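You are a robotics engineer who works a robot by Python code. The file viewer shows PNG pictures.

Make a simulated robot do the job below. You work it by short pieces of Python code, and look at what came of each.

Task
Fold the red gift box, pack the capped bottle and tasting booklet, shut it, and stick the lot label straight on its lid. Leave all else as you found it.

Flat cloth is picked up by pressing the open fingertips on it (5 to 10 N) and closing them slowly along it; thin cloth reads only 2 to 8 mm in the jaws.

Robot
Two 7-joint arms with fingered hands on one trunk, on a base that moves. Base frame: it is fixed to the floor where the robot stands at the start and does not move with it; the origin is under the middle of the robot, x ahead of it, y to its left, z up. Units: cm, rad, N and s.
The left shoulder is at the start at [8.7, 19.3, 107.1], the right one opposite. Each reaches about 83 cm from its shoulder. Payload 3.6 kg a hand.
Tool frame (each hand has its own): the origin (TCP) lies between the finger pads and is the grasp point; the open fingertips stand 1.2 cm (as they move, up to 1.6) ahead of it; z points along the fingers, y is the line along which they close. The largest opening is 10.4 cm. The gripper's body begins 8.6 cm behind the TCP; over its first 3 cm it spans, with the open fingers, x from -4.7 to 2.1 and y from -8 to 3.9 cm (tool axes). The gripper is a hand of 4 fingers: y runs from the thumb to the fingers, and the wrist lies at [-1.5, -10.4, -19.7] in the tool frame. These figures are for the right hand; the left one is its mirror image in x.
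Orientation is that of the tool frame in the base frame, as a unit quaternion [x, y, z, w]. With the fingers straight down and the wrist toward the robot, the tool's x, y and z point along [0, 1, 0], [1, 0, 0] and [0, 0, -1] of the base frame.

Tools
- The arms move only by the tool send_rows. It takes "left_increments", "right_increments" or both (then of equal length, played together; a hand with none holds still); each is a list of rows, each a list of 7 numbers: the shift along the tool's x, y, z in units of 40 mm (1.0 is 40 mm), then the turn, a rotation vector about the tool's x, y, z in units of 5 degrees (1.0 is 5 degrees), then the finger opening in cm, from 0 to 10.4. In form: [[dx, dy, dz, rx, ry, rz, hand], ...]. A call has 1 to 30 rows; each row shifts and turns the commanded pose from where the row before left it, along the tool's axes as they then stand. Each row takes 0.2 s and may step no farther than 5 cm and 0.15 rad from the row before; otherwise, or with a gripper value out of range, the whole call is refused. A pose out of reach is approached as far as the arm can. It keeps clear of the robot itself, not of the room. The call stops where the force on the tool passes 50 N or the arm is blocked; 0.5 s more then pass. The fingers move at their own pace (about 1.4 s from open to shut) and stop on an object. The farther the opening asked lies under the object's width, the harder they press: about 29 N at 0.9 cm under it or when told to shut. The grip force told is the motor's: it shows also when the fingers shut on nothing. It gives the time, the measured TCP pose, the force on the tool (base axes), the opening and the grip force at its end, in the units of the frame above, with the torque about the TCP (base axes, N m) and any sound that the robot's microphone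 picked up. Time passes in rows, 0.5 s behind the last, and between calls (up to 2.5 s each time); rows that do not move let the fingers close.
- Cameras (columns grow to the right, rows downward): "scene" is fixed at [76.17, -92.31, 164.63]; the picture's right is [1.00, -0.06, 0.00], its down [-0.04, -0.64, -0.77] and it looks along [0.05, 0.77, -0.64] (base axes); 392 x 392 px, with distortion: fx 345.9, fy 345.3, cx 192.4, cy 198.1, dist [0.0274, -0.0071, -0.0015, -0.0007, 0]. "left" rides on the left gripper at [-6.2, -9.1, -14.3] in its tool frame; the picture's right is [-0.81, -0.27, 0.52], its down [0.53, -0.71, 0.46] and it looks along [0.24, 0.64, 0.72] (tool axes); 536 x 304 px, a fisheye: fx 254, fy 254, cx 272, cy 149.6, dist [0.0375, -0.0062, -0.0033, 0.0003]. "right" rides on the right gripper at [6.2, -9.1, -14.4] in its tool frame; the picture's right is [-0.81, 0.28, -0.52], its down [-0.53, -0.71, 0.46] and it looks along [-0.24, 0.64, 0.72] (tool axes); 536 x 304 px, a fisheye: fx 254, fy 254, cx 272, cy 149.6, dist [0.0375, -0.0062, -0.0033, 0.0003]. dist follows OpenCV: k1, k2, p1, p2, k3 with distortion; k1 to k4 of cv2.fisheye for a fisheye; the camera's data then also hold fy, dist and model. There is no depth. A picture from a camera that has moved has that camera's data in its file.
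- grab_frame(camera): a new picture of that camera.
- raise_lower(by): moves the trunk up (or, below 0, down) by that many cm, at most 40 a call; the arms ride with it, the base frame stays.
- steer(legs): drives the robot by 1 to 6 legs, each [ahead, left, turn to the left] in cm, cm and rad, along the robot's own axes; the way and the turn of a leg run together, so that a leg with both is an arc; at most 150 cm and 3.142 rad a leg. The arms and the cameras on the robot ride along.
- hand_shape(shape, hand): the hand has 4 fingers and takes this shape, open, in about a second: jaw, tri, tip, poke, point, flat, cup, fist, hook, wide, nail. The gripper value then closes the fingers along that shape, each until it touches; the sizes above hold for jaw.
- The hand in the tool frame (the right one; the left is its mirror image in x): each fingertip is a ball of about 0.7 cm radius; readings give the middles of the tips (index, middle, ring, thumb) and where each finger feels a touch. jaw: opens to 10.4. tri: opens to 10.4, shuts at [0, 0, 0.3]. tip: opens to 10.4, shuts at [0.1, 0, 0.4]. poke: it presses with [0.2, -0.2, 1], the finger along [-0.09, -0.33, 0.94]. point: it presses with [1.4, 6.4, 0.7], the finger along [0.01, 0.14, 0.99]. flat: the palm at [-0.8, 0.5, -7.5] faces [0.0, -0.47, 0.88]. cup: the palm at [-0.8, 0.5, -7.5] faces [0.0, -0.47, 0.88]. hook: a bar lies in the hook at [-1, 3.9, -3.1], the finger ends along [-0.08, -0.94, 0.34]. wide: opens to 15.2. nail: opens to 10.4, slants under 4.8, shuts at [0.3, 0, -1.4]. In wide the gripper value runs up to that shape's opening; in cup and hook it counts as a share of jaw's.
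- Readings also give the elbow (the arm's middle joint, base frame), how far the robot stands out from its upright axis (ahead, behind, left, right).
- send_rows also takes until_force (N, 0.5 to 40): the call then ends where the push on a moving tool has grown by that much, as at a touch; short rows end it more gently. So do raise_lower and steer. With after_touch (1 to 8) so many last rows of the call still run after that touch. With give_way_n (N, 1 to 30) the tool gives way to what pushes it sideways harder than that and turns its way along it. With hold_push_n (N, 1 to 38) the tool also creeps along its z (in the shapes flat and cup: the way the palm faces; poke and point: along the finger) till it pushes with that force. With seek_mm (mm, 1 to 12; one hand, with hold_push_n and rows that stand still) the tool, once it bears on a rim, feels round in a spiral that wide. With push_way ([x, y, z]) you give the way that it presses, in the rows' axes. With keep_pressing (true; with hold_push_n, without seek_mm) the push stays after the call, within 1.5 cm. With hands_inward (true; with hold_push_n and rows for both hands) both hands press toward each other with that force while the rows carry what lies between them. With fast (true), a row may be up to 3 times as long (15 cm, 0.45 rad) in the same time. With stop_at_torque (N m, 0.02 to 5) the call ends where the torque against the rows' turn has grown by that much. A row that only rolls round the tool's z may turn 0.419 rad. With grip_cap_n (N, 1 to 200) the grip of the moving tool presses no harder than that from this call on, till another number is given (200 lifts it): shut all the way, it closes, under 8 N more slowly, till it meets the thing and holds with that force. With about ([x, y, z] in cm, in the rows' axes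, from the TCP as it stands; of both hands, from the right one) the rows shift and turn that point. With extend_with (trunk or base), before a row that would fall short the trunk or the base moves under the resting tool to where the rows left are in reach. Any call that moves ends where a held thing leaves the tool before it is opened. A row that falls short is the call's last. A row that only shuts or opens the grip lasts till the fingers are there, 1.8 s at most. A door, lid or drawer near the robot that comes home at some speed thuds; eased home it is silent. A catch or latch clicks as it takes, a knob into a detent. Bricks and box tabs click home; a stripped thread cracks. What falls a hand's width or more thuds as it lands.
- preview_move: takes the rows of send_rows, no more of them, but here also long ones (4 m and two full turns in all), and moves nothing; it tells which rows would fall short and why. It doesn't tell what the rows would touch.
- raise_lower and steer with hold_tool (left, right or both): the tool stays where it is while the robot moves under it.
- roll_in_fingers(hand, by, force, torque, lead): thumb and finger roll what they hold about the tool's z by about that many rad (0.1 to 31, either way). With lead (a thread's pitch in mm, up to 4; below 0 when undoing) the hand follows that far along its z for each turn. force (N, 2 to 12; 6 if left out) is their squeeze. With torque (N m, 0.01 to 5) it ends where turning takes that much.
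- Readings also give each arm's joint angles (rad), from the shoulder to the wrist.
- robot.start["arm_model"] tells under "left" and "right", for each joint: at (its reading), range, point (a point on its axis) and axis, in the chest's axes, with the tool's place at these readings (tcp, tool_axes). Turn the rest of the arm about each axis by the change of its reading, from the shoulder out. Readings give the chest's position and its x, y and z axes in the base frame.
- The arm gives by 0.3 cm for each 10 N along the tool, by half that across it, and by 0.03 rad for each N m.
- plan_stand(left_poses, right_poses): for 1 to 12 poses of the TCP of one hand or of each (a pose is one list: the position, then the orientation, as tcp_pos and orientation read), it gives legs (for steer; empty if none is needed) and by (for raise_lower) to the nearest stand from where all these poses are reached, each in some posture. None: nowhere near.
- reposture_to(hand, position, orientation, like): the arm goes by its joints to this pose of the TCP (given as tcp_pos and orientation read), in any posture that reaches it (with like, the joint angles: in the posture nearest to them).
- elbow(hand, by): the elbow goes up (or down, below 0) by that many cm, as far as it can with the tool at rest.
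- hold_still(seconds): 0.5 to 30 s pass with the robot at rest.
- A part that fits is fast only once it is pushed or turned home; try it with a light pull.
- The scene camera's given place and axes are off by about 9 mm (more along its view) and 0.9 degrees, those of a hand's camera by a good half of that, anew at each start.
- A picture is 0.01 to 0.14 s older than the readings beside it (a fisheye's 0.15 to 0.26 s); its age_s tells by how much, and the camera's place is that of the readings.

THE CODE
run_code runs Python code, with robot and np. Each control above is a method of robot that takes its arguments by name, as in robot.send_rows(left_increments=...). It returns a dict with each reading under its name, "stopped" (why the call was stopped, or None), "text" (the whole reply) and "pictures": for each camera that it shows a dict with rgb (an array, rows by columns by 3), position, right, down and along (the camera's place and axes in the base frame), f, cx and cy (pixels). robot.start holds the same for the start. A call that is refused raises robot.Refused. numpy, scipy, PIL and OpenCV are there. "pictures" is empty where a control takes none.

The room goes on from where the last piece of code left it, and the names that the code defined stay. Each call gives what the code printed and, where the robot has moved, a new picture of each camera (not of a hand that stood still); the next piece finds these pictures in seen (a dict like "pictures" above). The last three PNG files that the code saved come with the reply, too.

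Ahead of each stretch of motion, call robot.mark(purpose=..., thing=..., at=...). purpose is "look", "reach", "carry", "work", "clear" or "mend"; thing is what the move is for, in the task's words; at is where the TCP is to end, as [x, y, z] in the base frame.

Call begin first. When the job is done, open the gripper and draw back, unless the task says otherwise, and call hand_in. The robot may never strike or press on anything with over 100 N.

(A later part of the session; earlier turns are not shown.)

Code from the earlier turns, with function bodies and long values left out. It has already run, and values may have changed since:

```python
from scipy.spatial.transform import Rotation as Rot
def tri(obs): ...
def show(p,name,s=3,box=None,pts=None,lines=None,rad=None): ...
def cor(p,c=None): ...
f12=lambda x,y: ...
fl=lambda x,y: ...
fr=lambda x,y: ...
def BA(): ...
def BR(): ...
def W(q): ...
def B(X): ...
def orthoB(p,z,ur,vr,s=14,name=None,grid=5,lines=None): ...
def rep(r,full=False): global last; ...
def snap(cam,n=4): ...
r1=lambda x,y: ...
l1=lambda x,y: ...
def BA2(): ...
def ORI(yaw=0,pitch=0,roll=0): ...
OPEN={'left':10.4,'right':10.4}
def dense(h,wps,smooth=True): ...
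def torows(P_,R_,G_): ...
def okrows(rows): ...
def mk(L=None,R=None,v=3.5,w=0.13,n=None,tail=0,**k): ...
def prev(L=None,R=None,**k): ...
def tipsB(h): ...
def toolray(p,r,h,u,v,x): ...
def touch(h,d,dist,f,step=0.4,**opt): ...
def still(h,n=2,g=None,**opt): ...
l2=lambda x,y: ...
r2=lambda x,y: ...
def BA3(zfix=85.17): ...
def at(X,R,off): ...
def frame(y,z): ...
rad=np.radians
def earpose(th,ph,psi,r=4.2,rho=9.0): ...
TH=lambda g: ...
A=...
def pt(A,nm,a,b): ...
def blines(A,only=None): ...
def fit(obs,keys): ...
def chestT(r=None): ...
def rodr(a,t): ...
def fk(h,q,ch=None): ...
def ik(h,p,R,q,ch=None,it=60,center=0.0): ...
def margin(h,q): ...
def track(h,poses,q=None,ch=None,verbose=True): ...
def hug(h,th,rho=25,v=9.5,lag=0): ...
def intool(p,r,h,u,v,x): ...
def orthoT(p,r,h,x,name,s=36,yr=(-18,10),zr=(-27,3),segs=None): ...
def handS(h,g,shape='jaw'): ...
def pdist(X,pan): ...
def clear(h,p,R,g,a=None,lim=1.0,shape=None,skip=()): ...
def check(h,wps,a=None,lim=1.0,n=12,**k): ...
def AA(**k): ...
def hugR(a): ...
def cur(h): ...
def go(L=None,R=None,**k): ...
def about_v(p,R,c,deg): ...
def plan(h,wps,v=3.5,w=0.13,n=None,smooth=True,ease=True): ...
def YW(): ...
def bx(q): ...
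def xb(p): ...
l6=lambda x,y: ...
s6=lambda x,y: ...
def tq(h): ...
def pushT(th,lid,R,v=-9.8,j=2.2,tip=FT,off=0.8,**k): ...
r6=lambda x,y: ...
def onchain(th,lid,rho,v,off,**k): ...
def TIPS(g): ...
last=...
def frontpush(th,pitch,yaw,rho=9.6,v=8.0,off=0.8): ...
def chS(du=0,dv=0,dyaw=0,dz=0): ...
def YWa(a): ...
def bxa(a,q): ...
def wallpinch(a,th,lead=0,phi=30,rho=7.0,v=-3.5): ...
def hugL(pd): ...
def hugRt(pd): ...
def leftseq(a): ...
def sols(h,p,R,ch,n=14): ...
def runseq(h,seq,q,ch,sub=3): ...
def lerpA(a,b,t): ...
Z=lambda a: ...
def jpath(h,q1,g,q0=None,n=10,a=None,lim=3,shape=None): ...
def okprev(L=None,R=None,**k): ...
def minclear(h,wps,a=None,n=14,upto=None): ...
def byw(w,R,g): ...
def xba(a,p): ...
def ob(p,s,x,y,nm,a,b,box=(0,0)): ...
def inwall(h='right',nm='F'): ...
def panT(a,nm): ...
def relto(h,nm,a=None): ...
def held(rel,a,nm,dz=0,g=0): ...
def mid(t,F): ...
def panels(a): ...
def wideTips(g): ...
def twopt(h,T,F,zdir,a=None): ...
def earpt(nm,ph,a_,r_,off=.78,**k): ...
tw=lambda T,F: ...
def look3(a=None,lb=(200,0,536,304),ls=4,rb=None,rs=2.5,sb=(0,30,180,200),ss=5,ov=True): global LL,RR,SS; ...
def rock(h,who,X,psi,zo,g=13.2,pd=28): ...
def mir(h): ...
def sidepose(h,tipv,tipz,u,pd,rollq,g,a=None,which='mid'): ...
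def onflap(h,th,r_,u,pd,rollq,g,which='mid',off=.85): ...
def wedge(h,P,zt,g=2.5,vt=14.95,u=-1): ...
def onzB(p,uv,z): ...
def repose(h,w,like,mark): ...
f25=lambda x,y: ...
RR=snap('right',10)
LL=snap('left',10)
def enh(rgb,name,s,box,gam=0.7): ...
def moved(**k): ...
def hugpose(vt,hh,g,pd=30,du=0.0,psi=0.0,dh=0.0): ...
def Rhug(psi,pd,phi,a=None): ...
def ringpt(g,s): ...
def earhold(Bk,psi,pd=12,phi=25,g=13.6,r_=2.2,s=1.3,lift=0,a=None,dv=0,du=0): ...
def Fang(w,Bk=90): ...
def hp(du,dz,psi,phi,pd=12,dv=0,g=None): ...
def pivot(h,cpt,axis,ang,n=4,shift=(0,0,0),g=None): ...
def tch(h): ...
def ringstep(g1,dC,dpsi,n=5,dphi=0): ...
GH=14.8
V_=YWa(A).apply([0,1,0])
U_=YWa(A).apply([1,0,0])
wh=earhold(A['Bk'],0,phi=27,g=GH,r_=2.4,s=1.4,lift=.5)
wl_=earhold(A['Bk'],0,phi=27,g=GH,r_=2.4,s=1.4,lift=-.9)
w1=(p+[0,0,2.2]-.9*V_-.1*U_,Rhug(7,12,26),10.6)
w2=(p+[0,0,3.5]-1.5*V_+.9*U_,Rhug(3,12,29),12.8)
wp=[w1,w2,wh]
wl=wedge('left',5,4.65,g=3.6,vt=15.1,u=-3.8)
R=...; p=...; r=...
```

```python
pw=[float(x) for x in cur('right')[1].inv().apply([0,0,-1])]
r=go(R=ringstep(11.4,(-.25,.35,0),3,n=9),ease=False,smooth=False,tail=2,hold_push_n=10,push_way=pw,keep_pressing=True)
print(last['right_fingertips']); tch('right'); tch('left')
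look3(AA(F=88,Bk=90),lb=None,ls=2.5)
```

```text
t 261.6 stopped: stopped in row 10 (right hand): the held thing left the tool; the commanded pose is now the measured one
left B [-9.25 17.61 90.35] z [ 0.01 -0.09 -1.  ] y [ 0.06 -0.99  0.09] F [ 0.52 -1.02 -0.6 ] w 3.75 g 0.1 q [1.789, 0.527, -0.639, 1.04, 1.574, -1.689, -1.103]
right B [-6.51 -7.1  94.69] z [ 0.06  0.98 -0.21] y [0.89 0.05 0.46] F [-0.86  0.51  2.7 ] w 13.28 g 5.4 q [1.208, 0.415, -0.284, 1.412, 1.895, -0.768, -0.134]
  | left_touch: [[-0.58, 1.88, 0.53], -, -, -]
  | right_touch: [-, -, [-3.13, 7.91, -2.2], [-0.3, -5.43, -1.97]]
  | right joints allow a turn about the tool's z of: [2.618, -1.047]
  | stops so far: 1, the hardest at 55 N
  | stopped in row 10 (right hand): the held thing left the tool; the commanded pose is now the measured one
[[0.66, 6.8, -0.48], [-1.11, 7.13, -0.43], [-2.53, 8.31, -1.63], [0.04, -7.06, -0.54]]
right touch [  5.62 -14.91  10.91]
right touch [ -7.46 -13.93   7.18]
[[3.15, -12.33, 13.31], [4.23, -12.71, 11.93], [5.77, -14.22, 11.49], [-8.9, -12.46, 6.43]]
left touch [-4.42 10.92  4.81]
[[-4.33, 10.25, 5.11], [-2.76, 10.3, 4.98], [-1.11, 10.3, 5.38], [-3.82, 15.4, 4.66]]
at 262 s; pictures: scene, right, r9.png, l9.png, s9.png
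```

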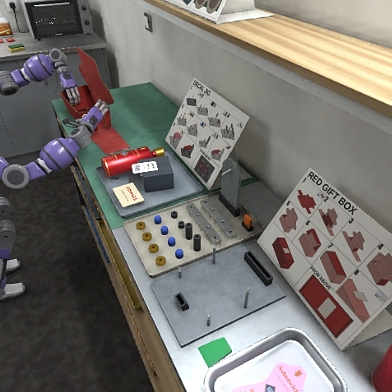

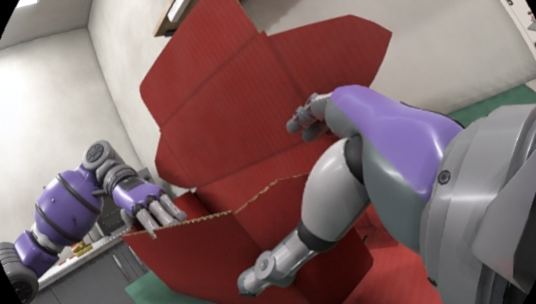

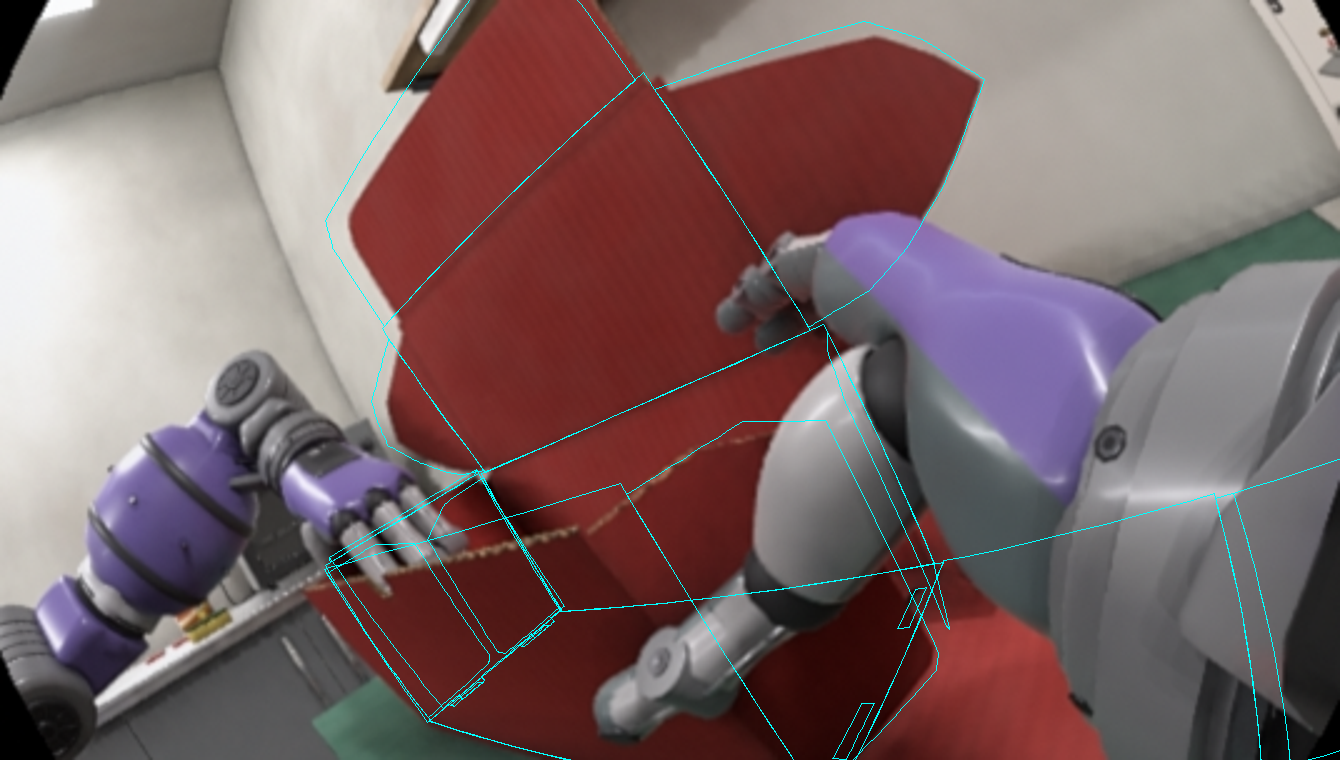

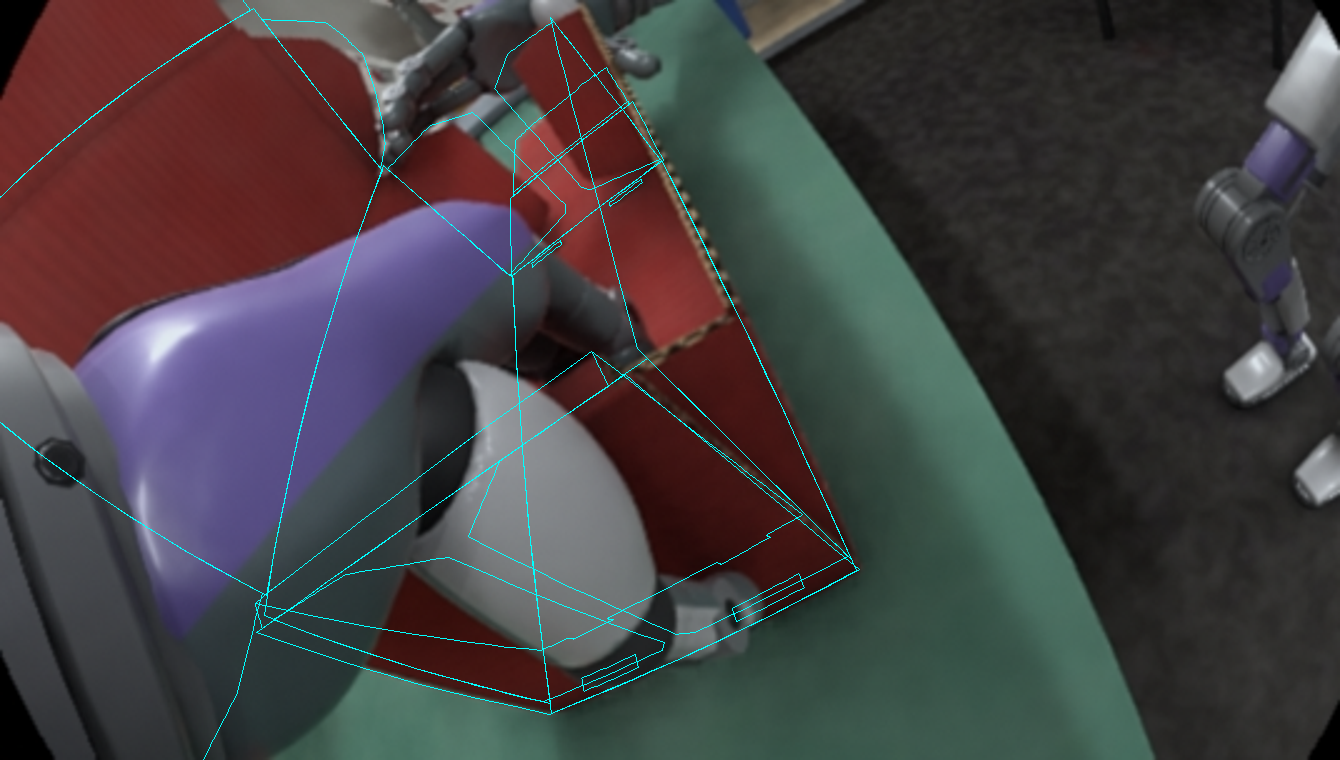

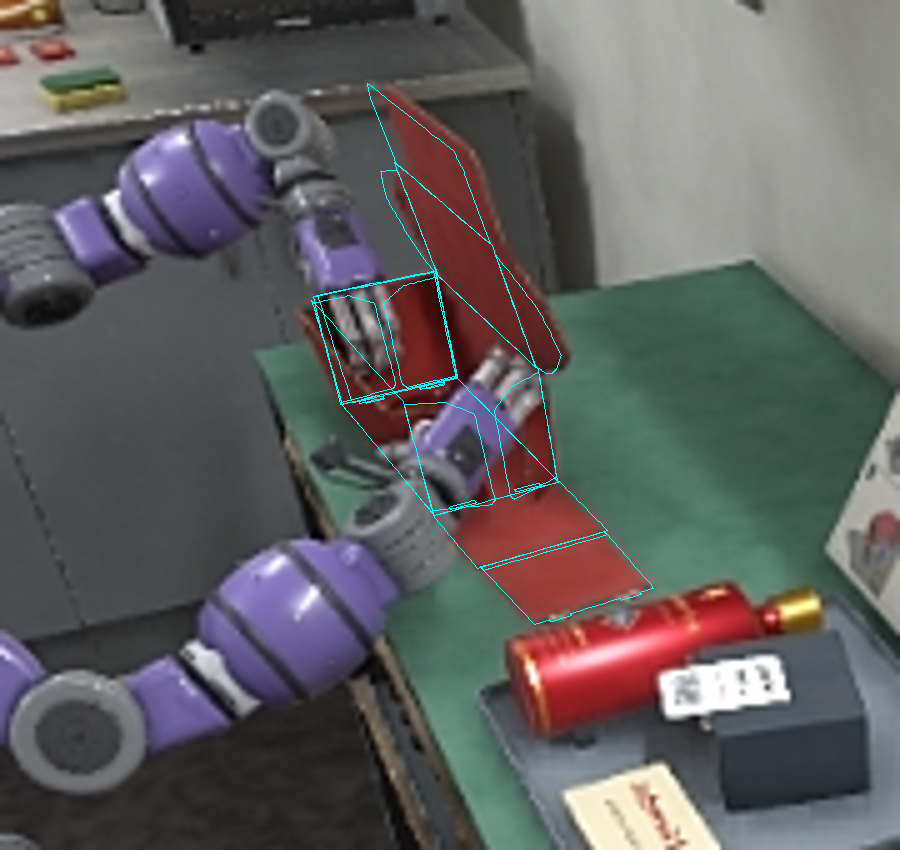

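```python
def tpt(h,i):
    t=(last.get(h+'_touch') or [None]*4)[i]
    if not t: return None
    p,R=cur(h); return xba(A,p+R.apply(t))
def holdstep(g,tgt=(4.5,-14.45),dpsi=0,ff=.2,f=10,n=3):
    p,R=cur('right'); c=tpt('right',2); d=np.r_[np.clip(np.array(tgt)-c[:2],-1,1),0]+np.array([.9,-.45,.4])*ff
    C=bxa(A,c); Rz=Rot.from_rotvec([0,0,-rad(dpsi)]); pn=C+Rz.apply(p-C)+YWa(A).apply(d)
    pw=[float(x) for x in R.inv().apply([0,0,-1])]
    r=go(R=[(pn,Rz*R,g,n)],ease=False,smooth=False,tail=1,hold_push_n=f,push_way=pw,keep_pressing=True)
    print('ring',tpt('right',2),'thumb',tpt('right',3),last['right_fingertips'][2:]); return r
r=holdstep(11.0,dpsi=3,ff=0,n=5)
look3(AA(F=84,Bk=90),lb=None,ls=2.5)
```

```text
t 263.1 stopped: None
left B [-9.25 17.6  90.35] z [ 0.01 -0.09 -1.  ] y [ 0.06 -0.99  0.09] F [0.13 0.05 0.9 ] w 3.75 g 0.0 q [1.789, 0.527, -0.639, 1.04, 1.574, -1.688, -1.103]
right B [-7.42 -6.17 94.3 ] z [ 0.12  0.97 -0.21] y [ 0.89 -0.01  0.46] F [-0.03 -0.76  4.8 ] w 13.01 g 4.1 q [1.145, 0.429, -0.302, 1.518, 1.824, -0.66, -0.066]
  | left_touch: [[-0.57, 1.87, 0.6], -, -, -]
  | right_still pressing with: 10
  | right_touch: [-, -, [-2.9, 8.21, -2.6], -]
  | right joints allow a turn about the tool's z of: [2.793, -1.222]
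  | stops so far: 1, the hardest at 55 N
ring [  4.7  -14.7   10.94] thumb None [[-2.39, 8.45, -1.73], [0.03, -6.71, -0.42]]
at 266 s; pictures: scene, right, r9.png, l9.png, s9.png
```

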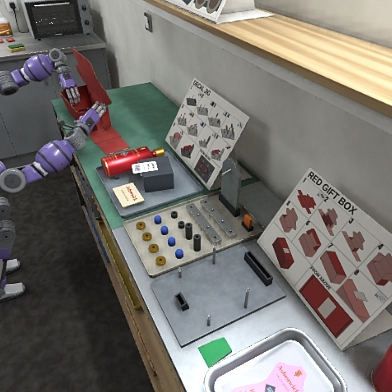

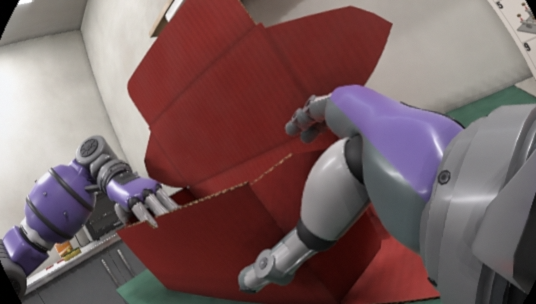

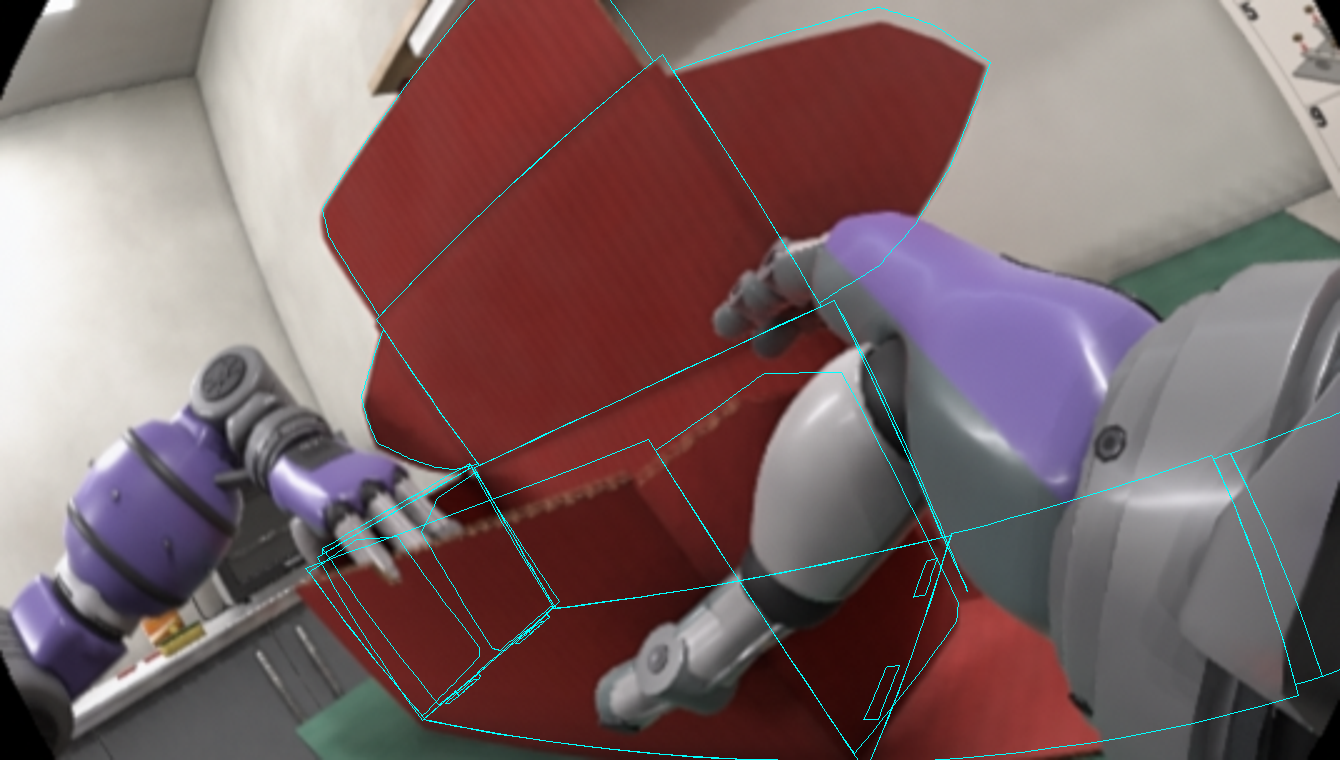

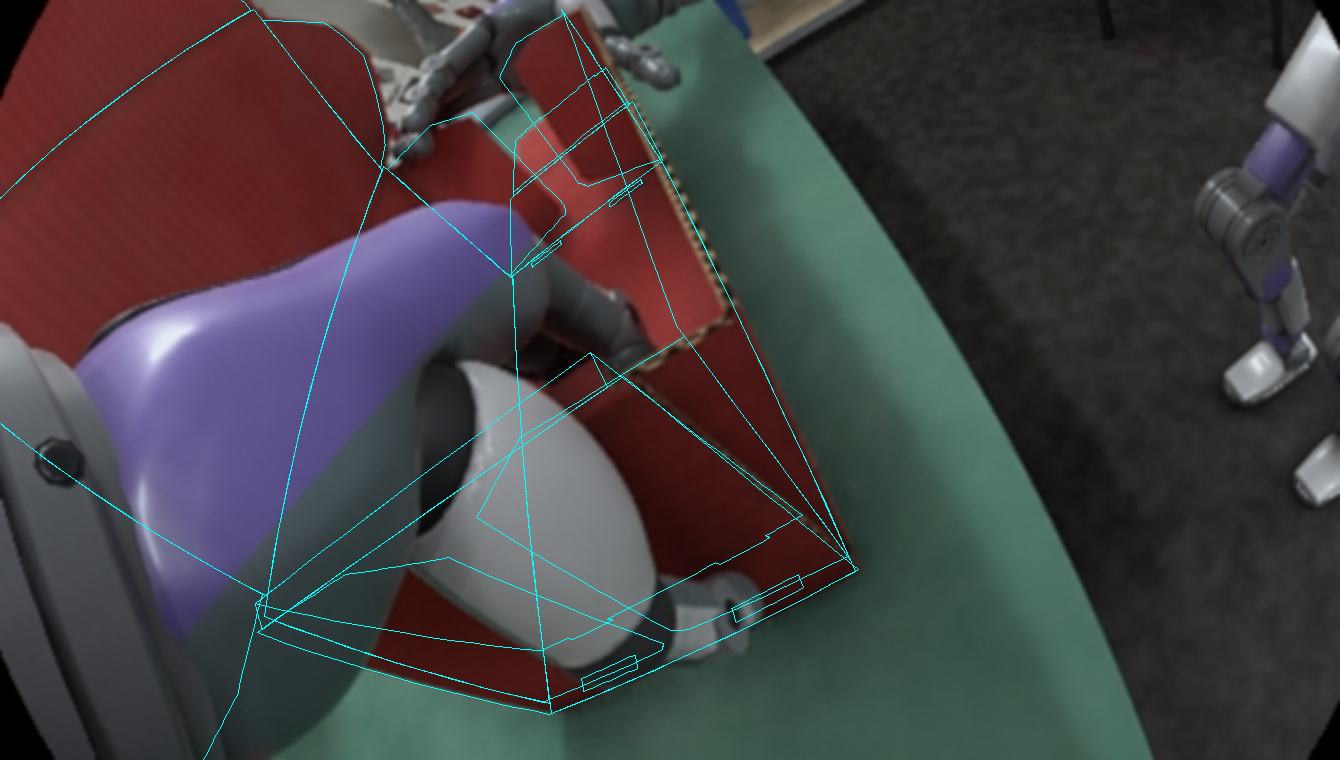

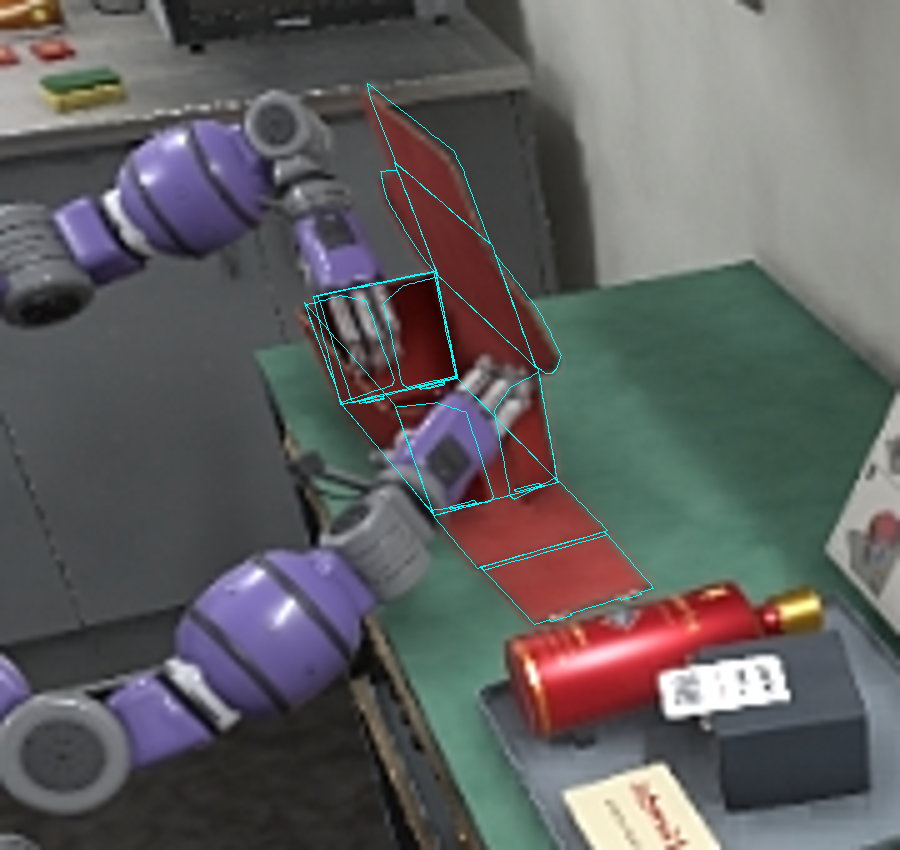

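```python
r=robot.grab_frame(camera='scene'); print(r['text'][:1800])
```

```text
taken
at 268 s; pictures: none, as the robot has not moved
```

```python
pw=[float(x) for x in cur('right')[1].inv().apply([0,0,-1])]
OPEN['right']=10.0
r=rep(robot.send_rows(right_increments=[[0,0,0,0,0,0,10.6],[0,0,0,0,0,0,10.3],[0,0,0,0,0,0,10.0]],hold_push_n=10,push_way=pw,keep_pressing=True))
print(last['right_fingertips']); tch('right')
look3(AA(F=84,Bk=90),lb=None,ls=2.5)
```

```text
t 285.3 stopped: None
left B [-9.3  17.61 90.38] z [ 0.01 -0.09 -1.  ] y [ 0.06 -0.99  0.09] F [-0.38 -0.81  1.2 ] w 3.75 g 0.2 q [1.789, 0.527, -0.639, 1.04, 1.574, -1.689, -1.103]
right B [-7.45 -6.14 93.79] z [ 0.12  0.97 -0.21] y [ 0.88 -0.01  0.48] F [-0.36 -0.05  8.4 ] w 13.04 g 5.1 q [1.133, 0.414, -0.288, 1.506, 1.838, -0.67, -0.115]
  | left_mean force: [0.37, -0.46, 0.23]
  | left_touch: [[-0.58, 1.87, 0.55], -, -, -]
  | right_mean force: [-0.67, -0.16, 9.18]
  | right_still pressing with: 10
  | right_touch: [-, -, [-2.65, 8.37, -2.62], -]
  | right joints allow a turn about the tool's z of: [2.793, -1.222]
  | stops so far: 1, the hardest at 55 N
[[0.5, 6.7, -0.36], [-1.06, 7.02, -0.45], [-2.13, 8.73, -2.04], [0.03, -6.71, -0.42]]
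right touch [  4.7  -14.63  10.73]
[[2.16, -11.55, 12.31], [3.12, -12.08, 11.15], [4.82, -13.99, 11.39], [-9.41, -10.99, 5.54]]
at 289 s; pictures: scene, r9.png, l9.png, s9.png
```

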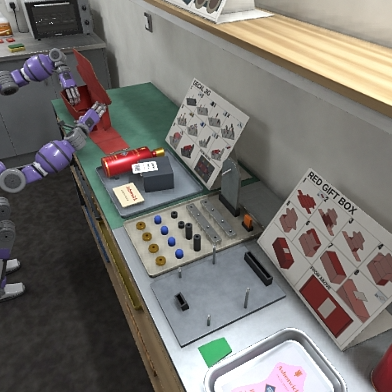

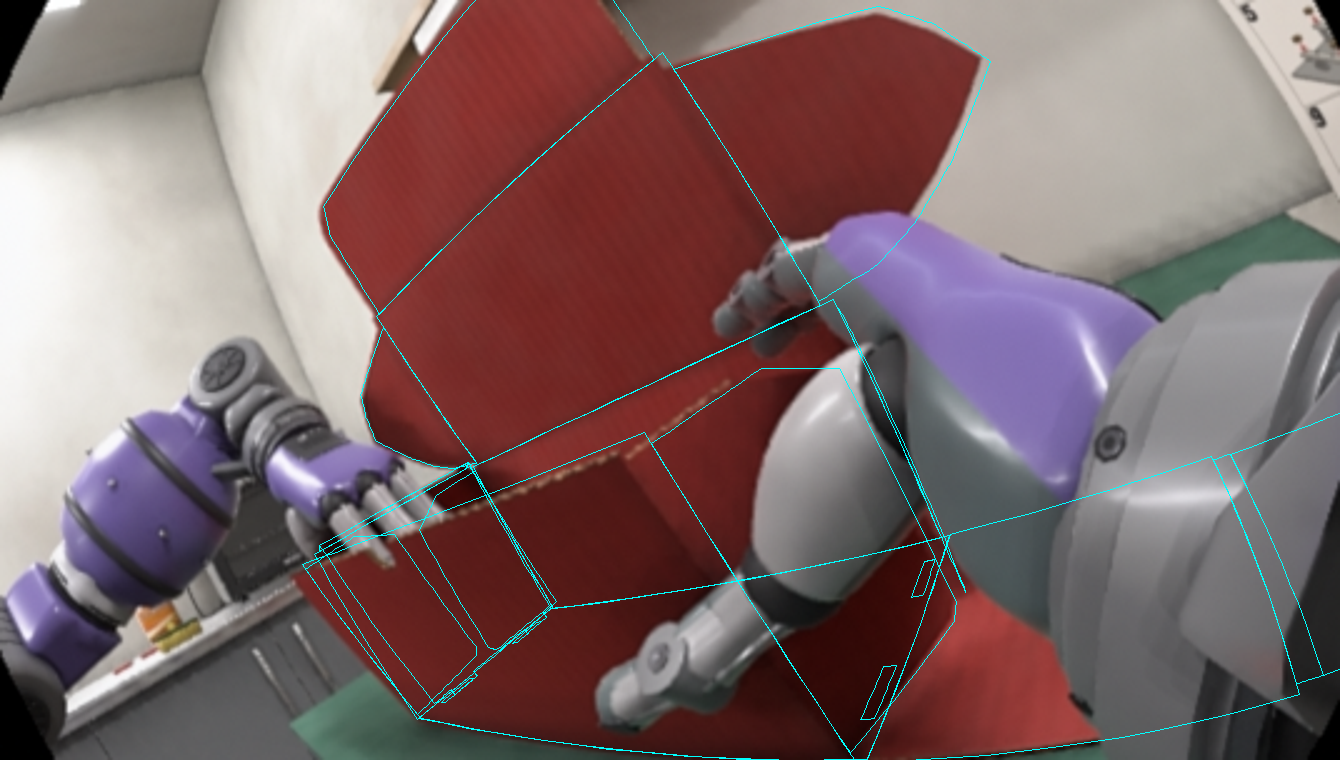

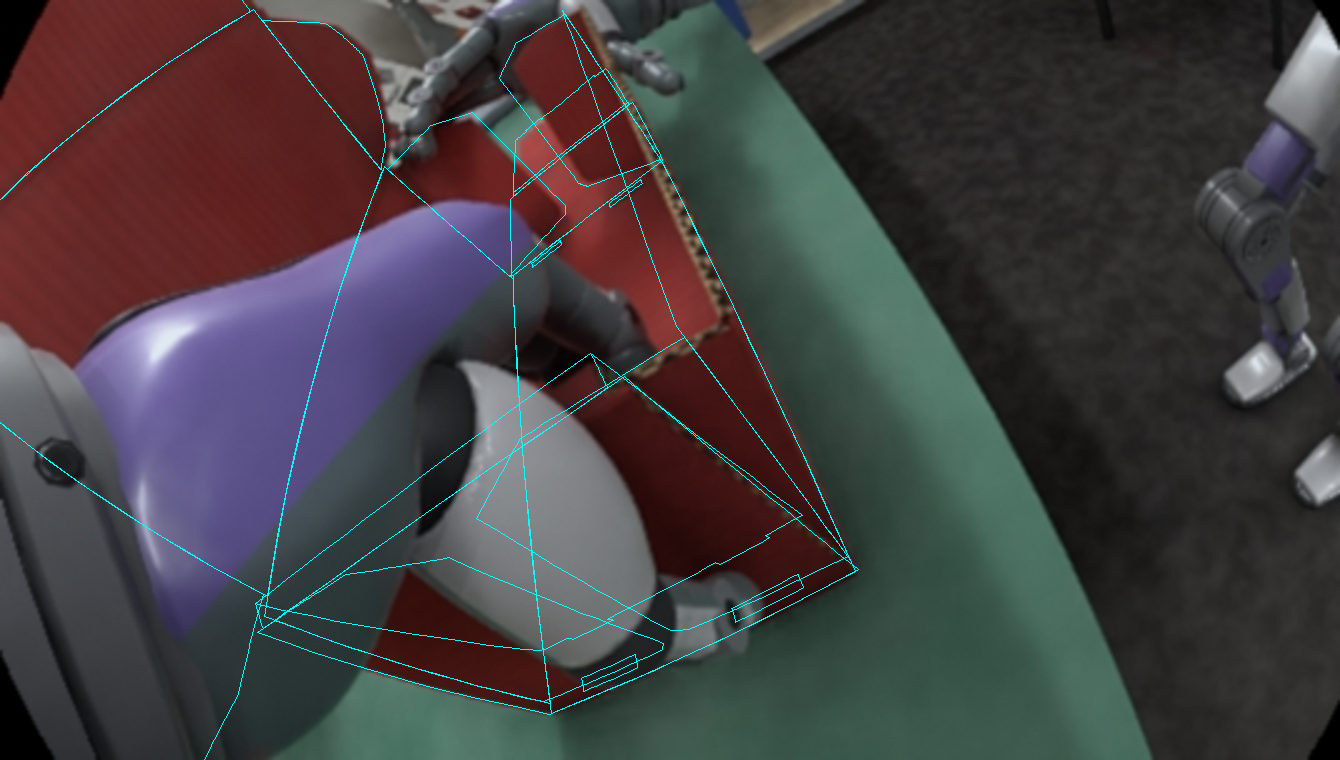

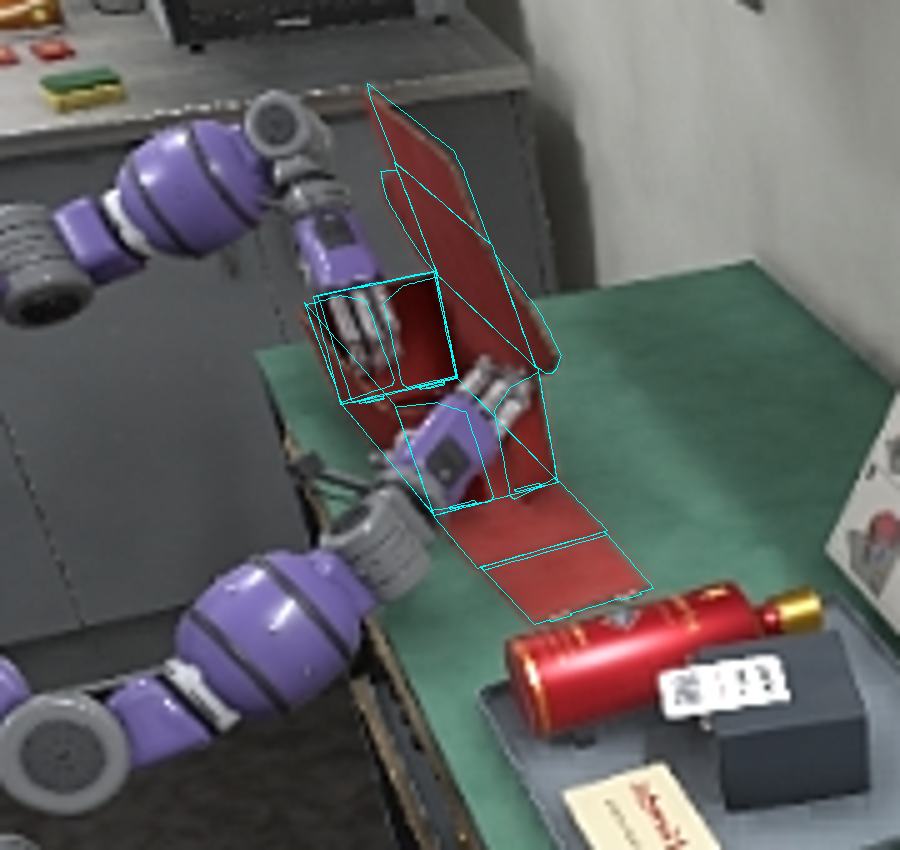

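```python
r=holdstep(10.0,tgt=(5.0,-14.55),dpsi=5,ff=0,n=5,f=9)
tch('right')
look3(AA(F=86,Bk=88.5),lb=None,ls=2.5)
```

```text
t 292.0 stopped: None
left B [-9.3  17.61 90.38] z [ 0.01 -0.09 -1.  ] y [ 0.06 -0.99  0.09] F [-0.15  0.62  0.3 ] w 3.75 g 0.2 q [1.789, 0.527, -0.639, 1.04, 1.574, -1.689, -1.103]
right B [-6.76 -5.43 93.62] z [ 0.2   0.96 -0.21] y [ 0.88 -0.08  0.48] F [-3.12 -2.41  9.3 ] w 12.98 g 4.9 q [1.11, 0.419, -0.326, 1.569, 1.73, -0.541, -0.021]
  | left_touch: [[-0.55, 1.81, 0.6], -, -, [0.02, -1.98, 0.31]]
  | right_still pressing with: 9
  | right_touch: [-, -, [-2.48, 8.38, -2.66], [-0.45, -4.53, -3.55]]
  | right joints allow a turn about the tool's z of: [0.0, -1.396]
  | stops so far: 1, the hardest at 55 N
ring [  5.01 -14.65  10.72] thumb [ -7.38 -13.21   6.73] [[-2.13, 8.73, -2.04], [-0.07, -6.8, -0.37]]
right touch [  5.01 -14.65  10.72]
right touch [ -7.38 -13.21   6.73]
[[2.82, -11.35, 12.15], [3.67, -11.75, 10.96], [5.27, -14.01, 11.24], [-8.67, -9.8, 5.22]]
at 292 s; pictures: scene, right, r9.png, l9.png, s9.png
```

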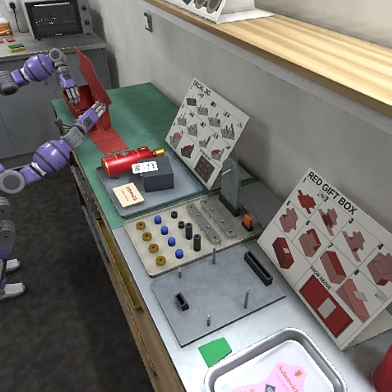

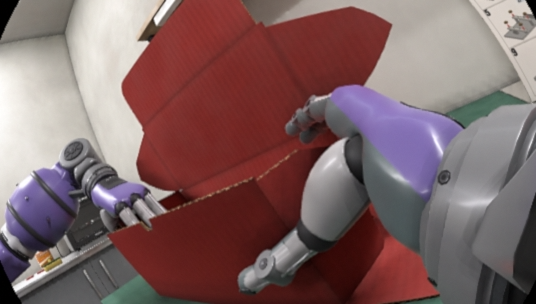

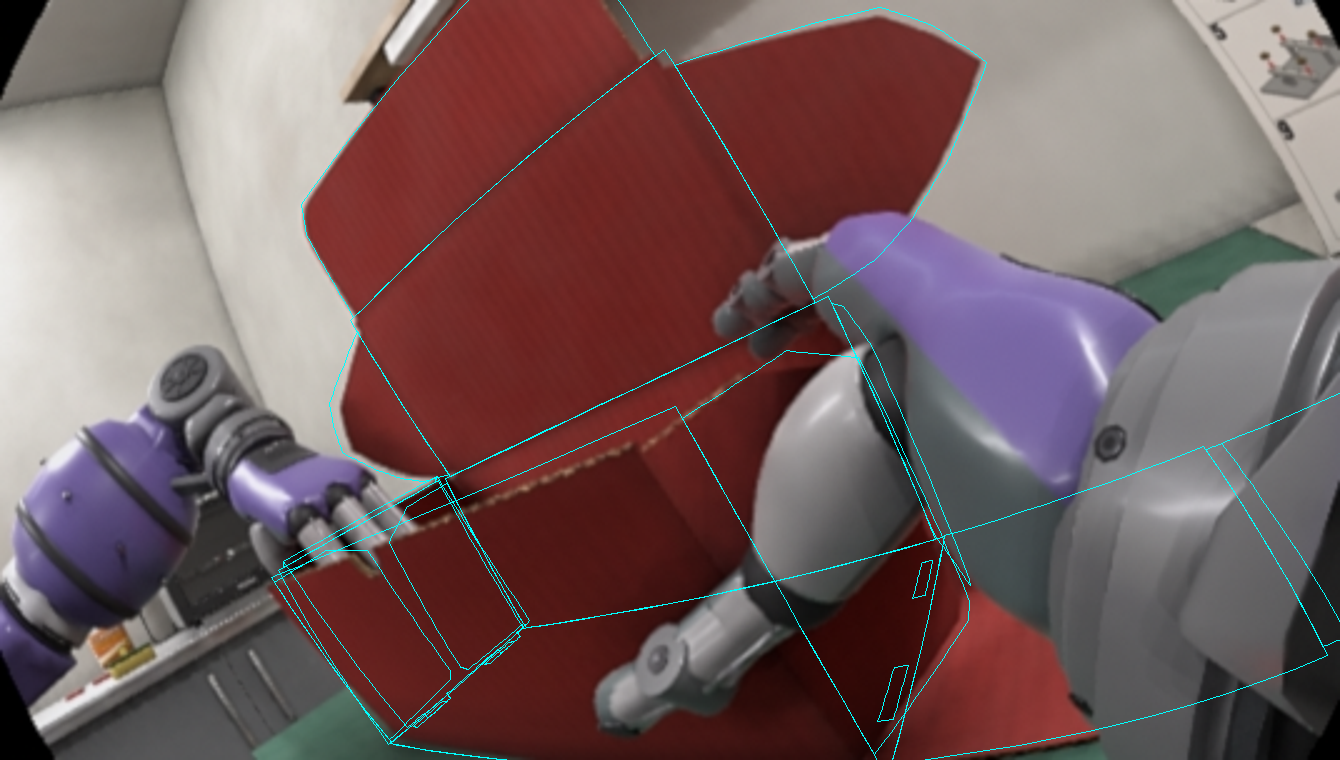

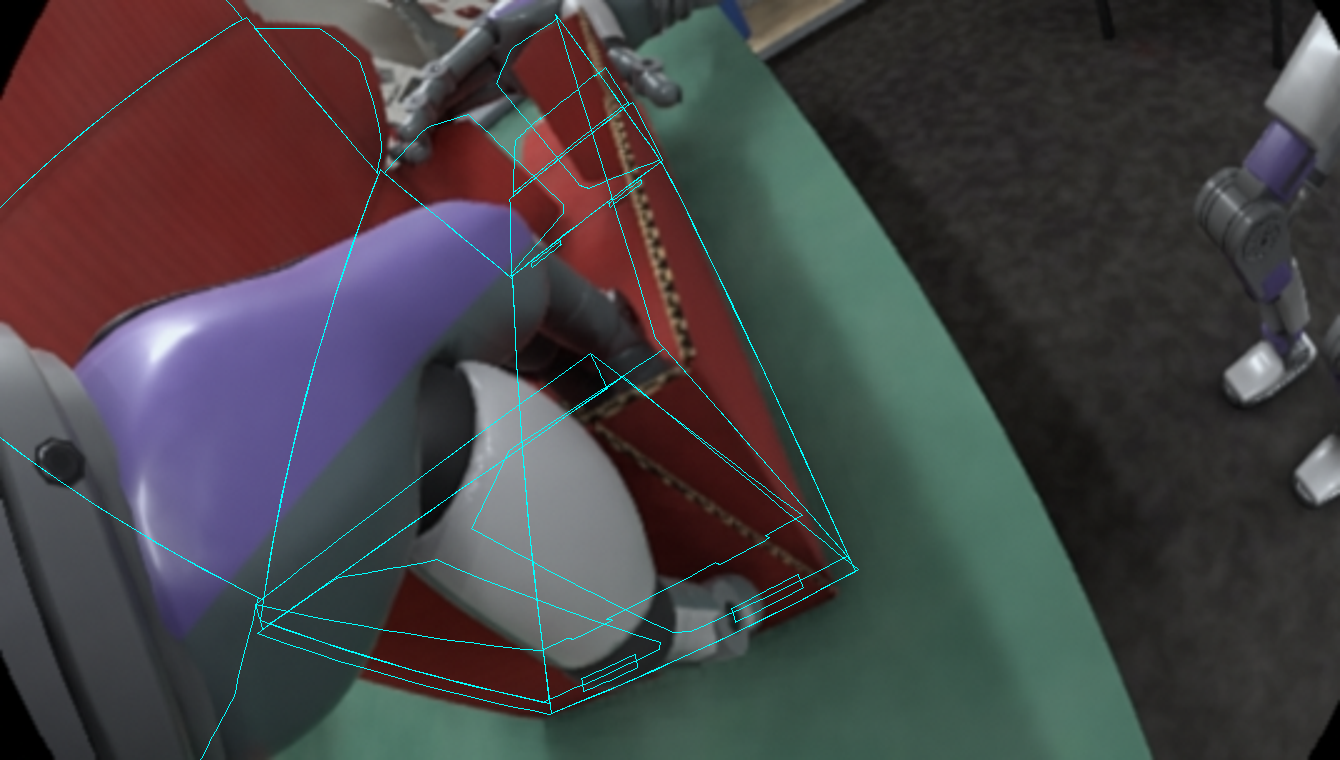

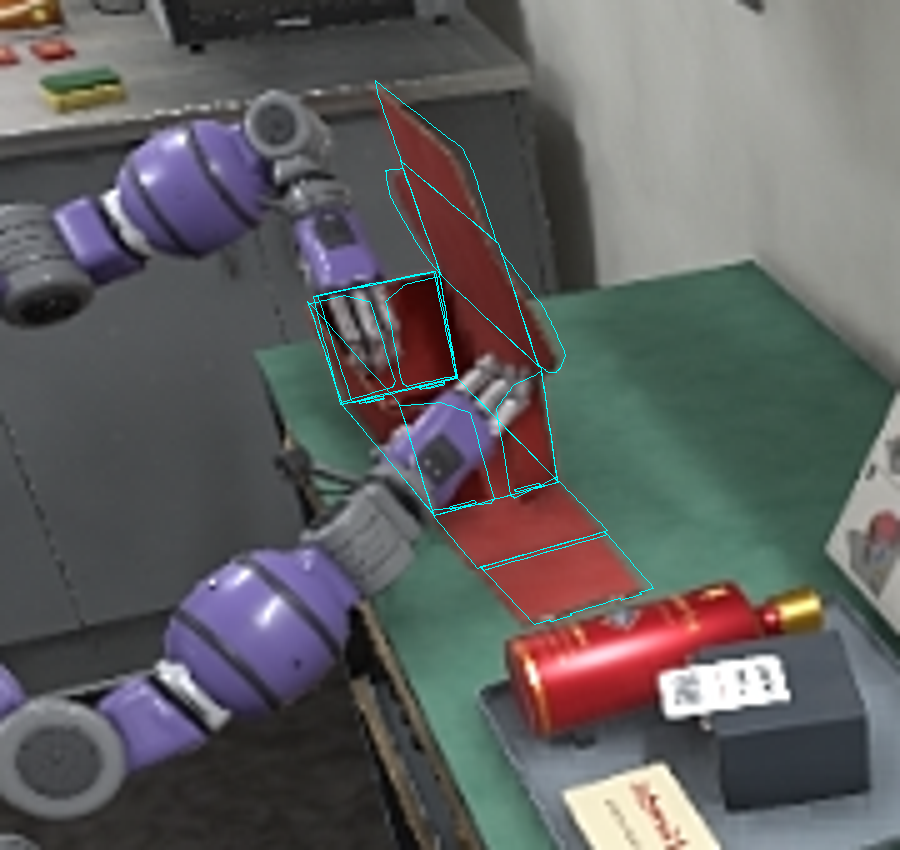

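```python
pw=[float(x) for x in cur('right')[1].inv().apply([0,0,-1])]
p,R=cur('right'); d=YWa(A).apply([.75,-.15,0])
r=go(R=[(p+[0,0,-.25],R,10.0,2),(p+d+[0,0,-.35],R,10.0,4)],ease=False,smooth=False,tail=1,hold_push_n=13,push_way=pw,keep_pressing=True)
tch('right'); print(last['right_fingertips'])
look3(AA(F=86,Bk=87),lb=None,ls=2.5,ov=False)
show(cor(RR),'a.png',s=4,box=(90,0,450,304)); show(cor(LL),'c.png',s=4,box=(110,0,360,304)); show(cor(SS),'b.png',s=8,box=(45,40,145,165))
```

```text
t 293.9 stopped: None
left B [-9.37 17.64 90.39] z [ 0.01 -0.09 -1.  ] y [ 0.06 -0.99  0.09] F [-0.24 -0.99 -0.4 ] w 3.6 g 0.1 q [1.789, 0.527, -0.639, 1.04, 1.574, -1.689, -1.103]
right B [-6.19 -5.5  93.46] z [ 0.21  0.95 -0.22] y [ 0.87 -0.08  0.48] F [-1.76  0.72 12.4 ] w 12.99 g 5.5 q [1.126, 0.4, -0.319, 1.529, 1.744, -0.555, -0.061]
  | left_touch: [-, [1.11, 1.9, 0.65], -, [0.0, -1.82, 0.35]]
  | right_still pressing with: 13
  | right_touch: [-, -, [-2.21, 8.37, -2.72], [-0.52, -4.45, -3.4]]
  | right joints allow a turn about the tool's z of: [0.0, -1.222]
  | stops so far: 1, the hardest at 55 N
right touch [  5.44 -14.72  10.8 ]
right touch [ -6.68 -13.2    6.51]
[[3.36, -11.45, 12.03], [4.21, -11.85, 10.85], [5.73, -14.08, 11.39], [-8.15, -9.84, 5.22]]
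[[0.5, 6.7, -0.36], [-1.0, 6.92, -0.26], [-1.89, 8.78, -2.07], [0.14, -6.76, -0.37]]
at 294 s; pictures: scene, right, a.png, c.png, b.png
```

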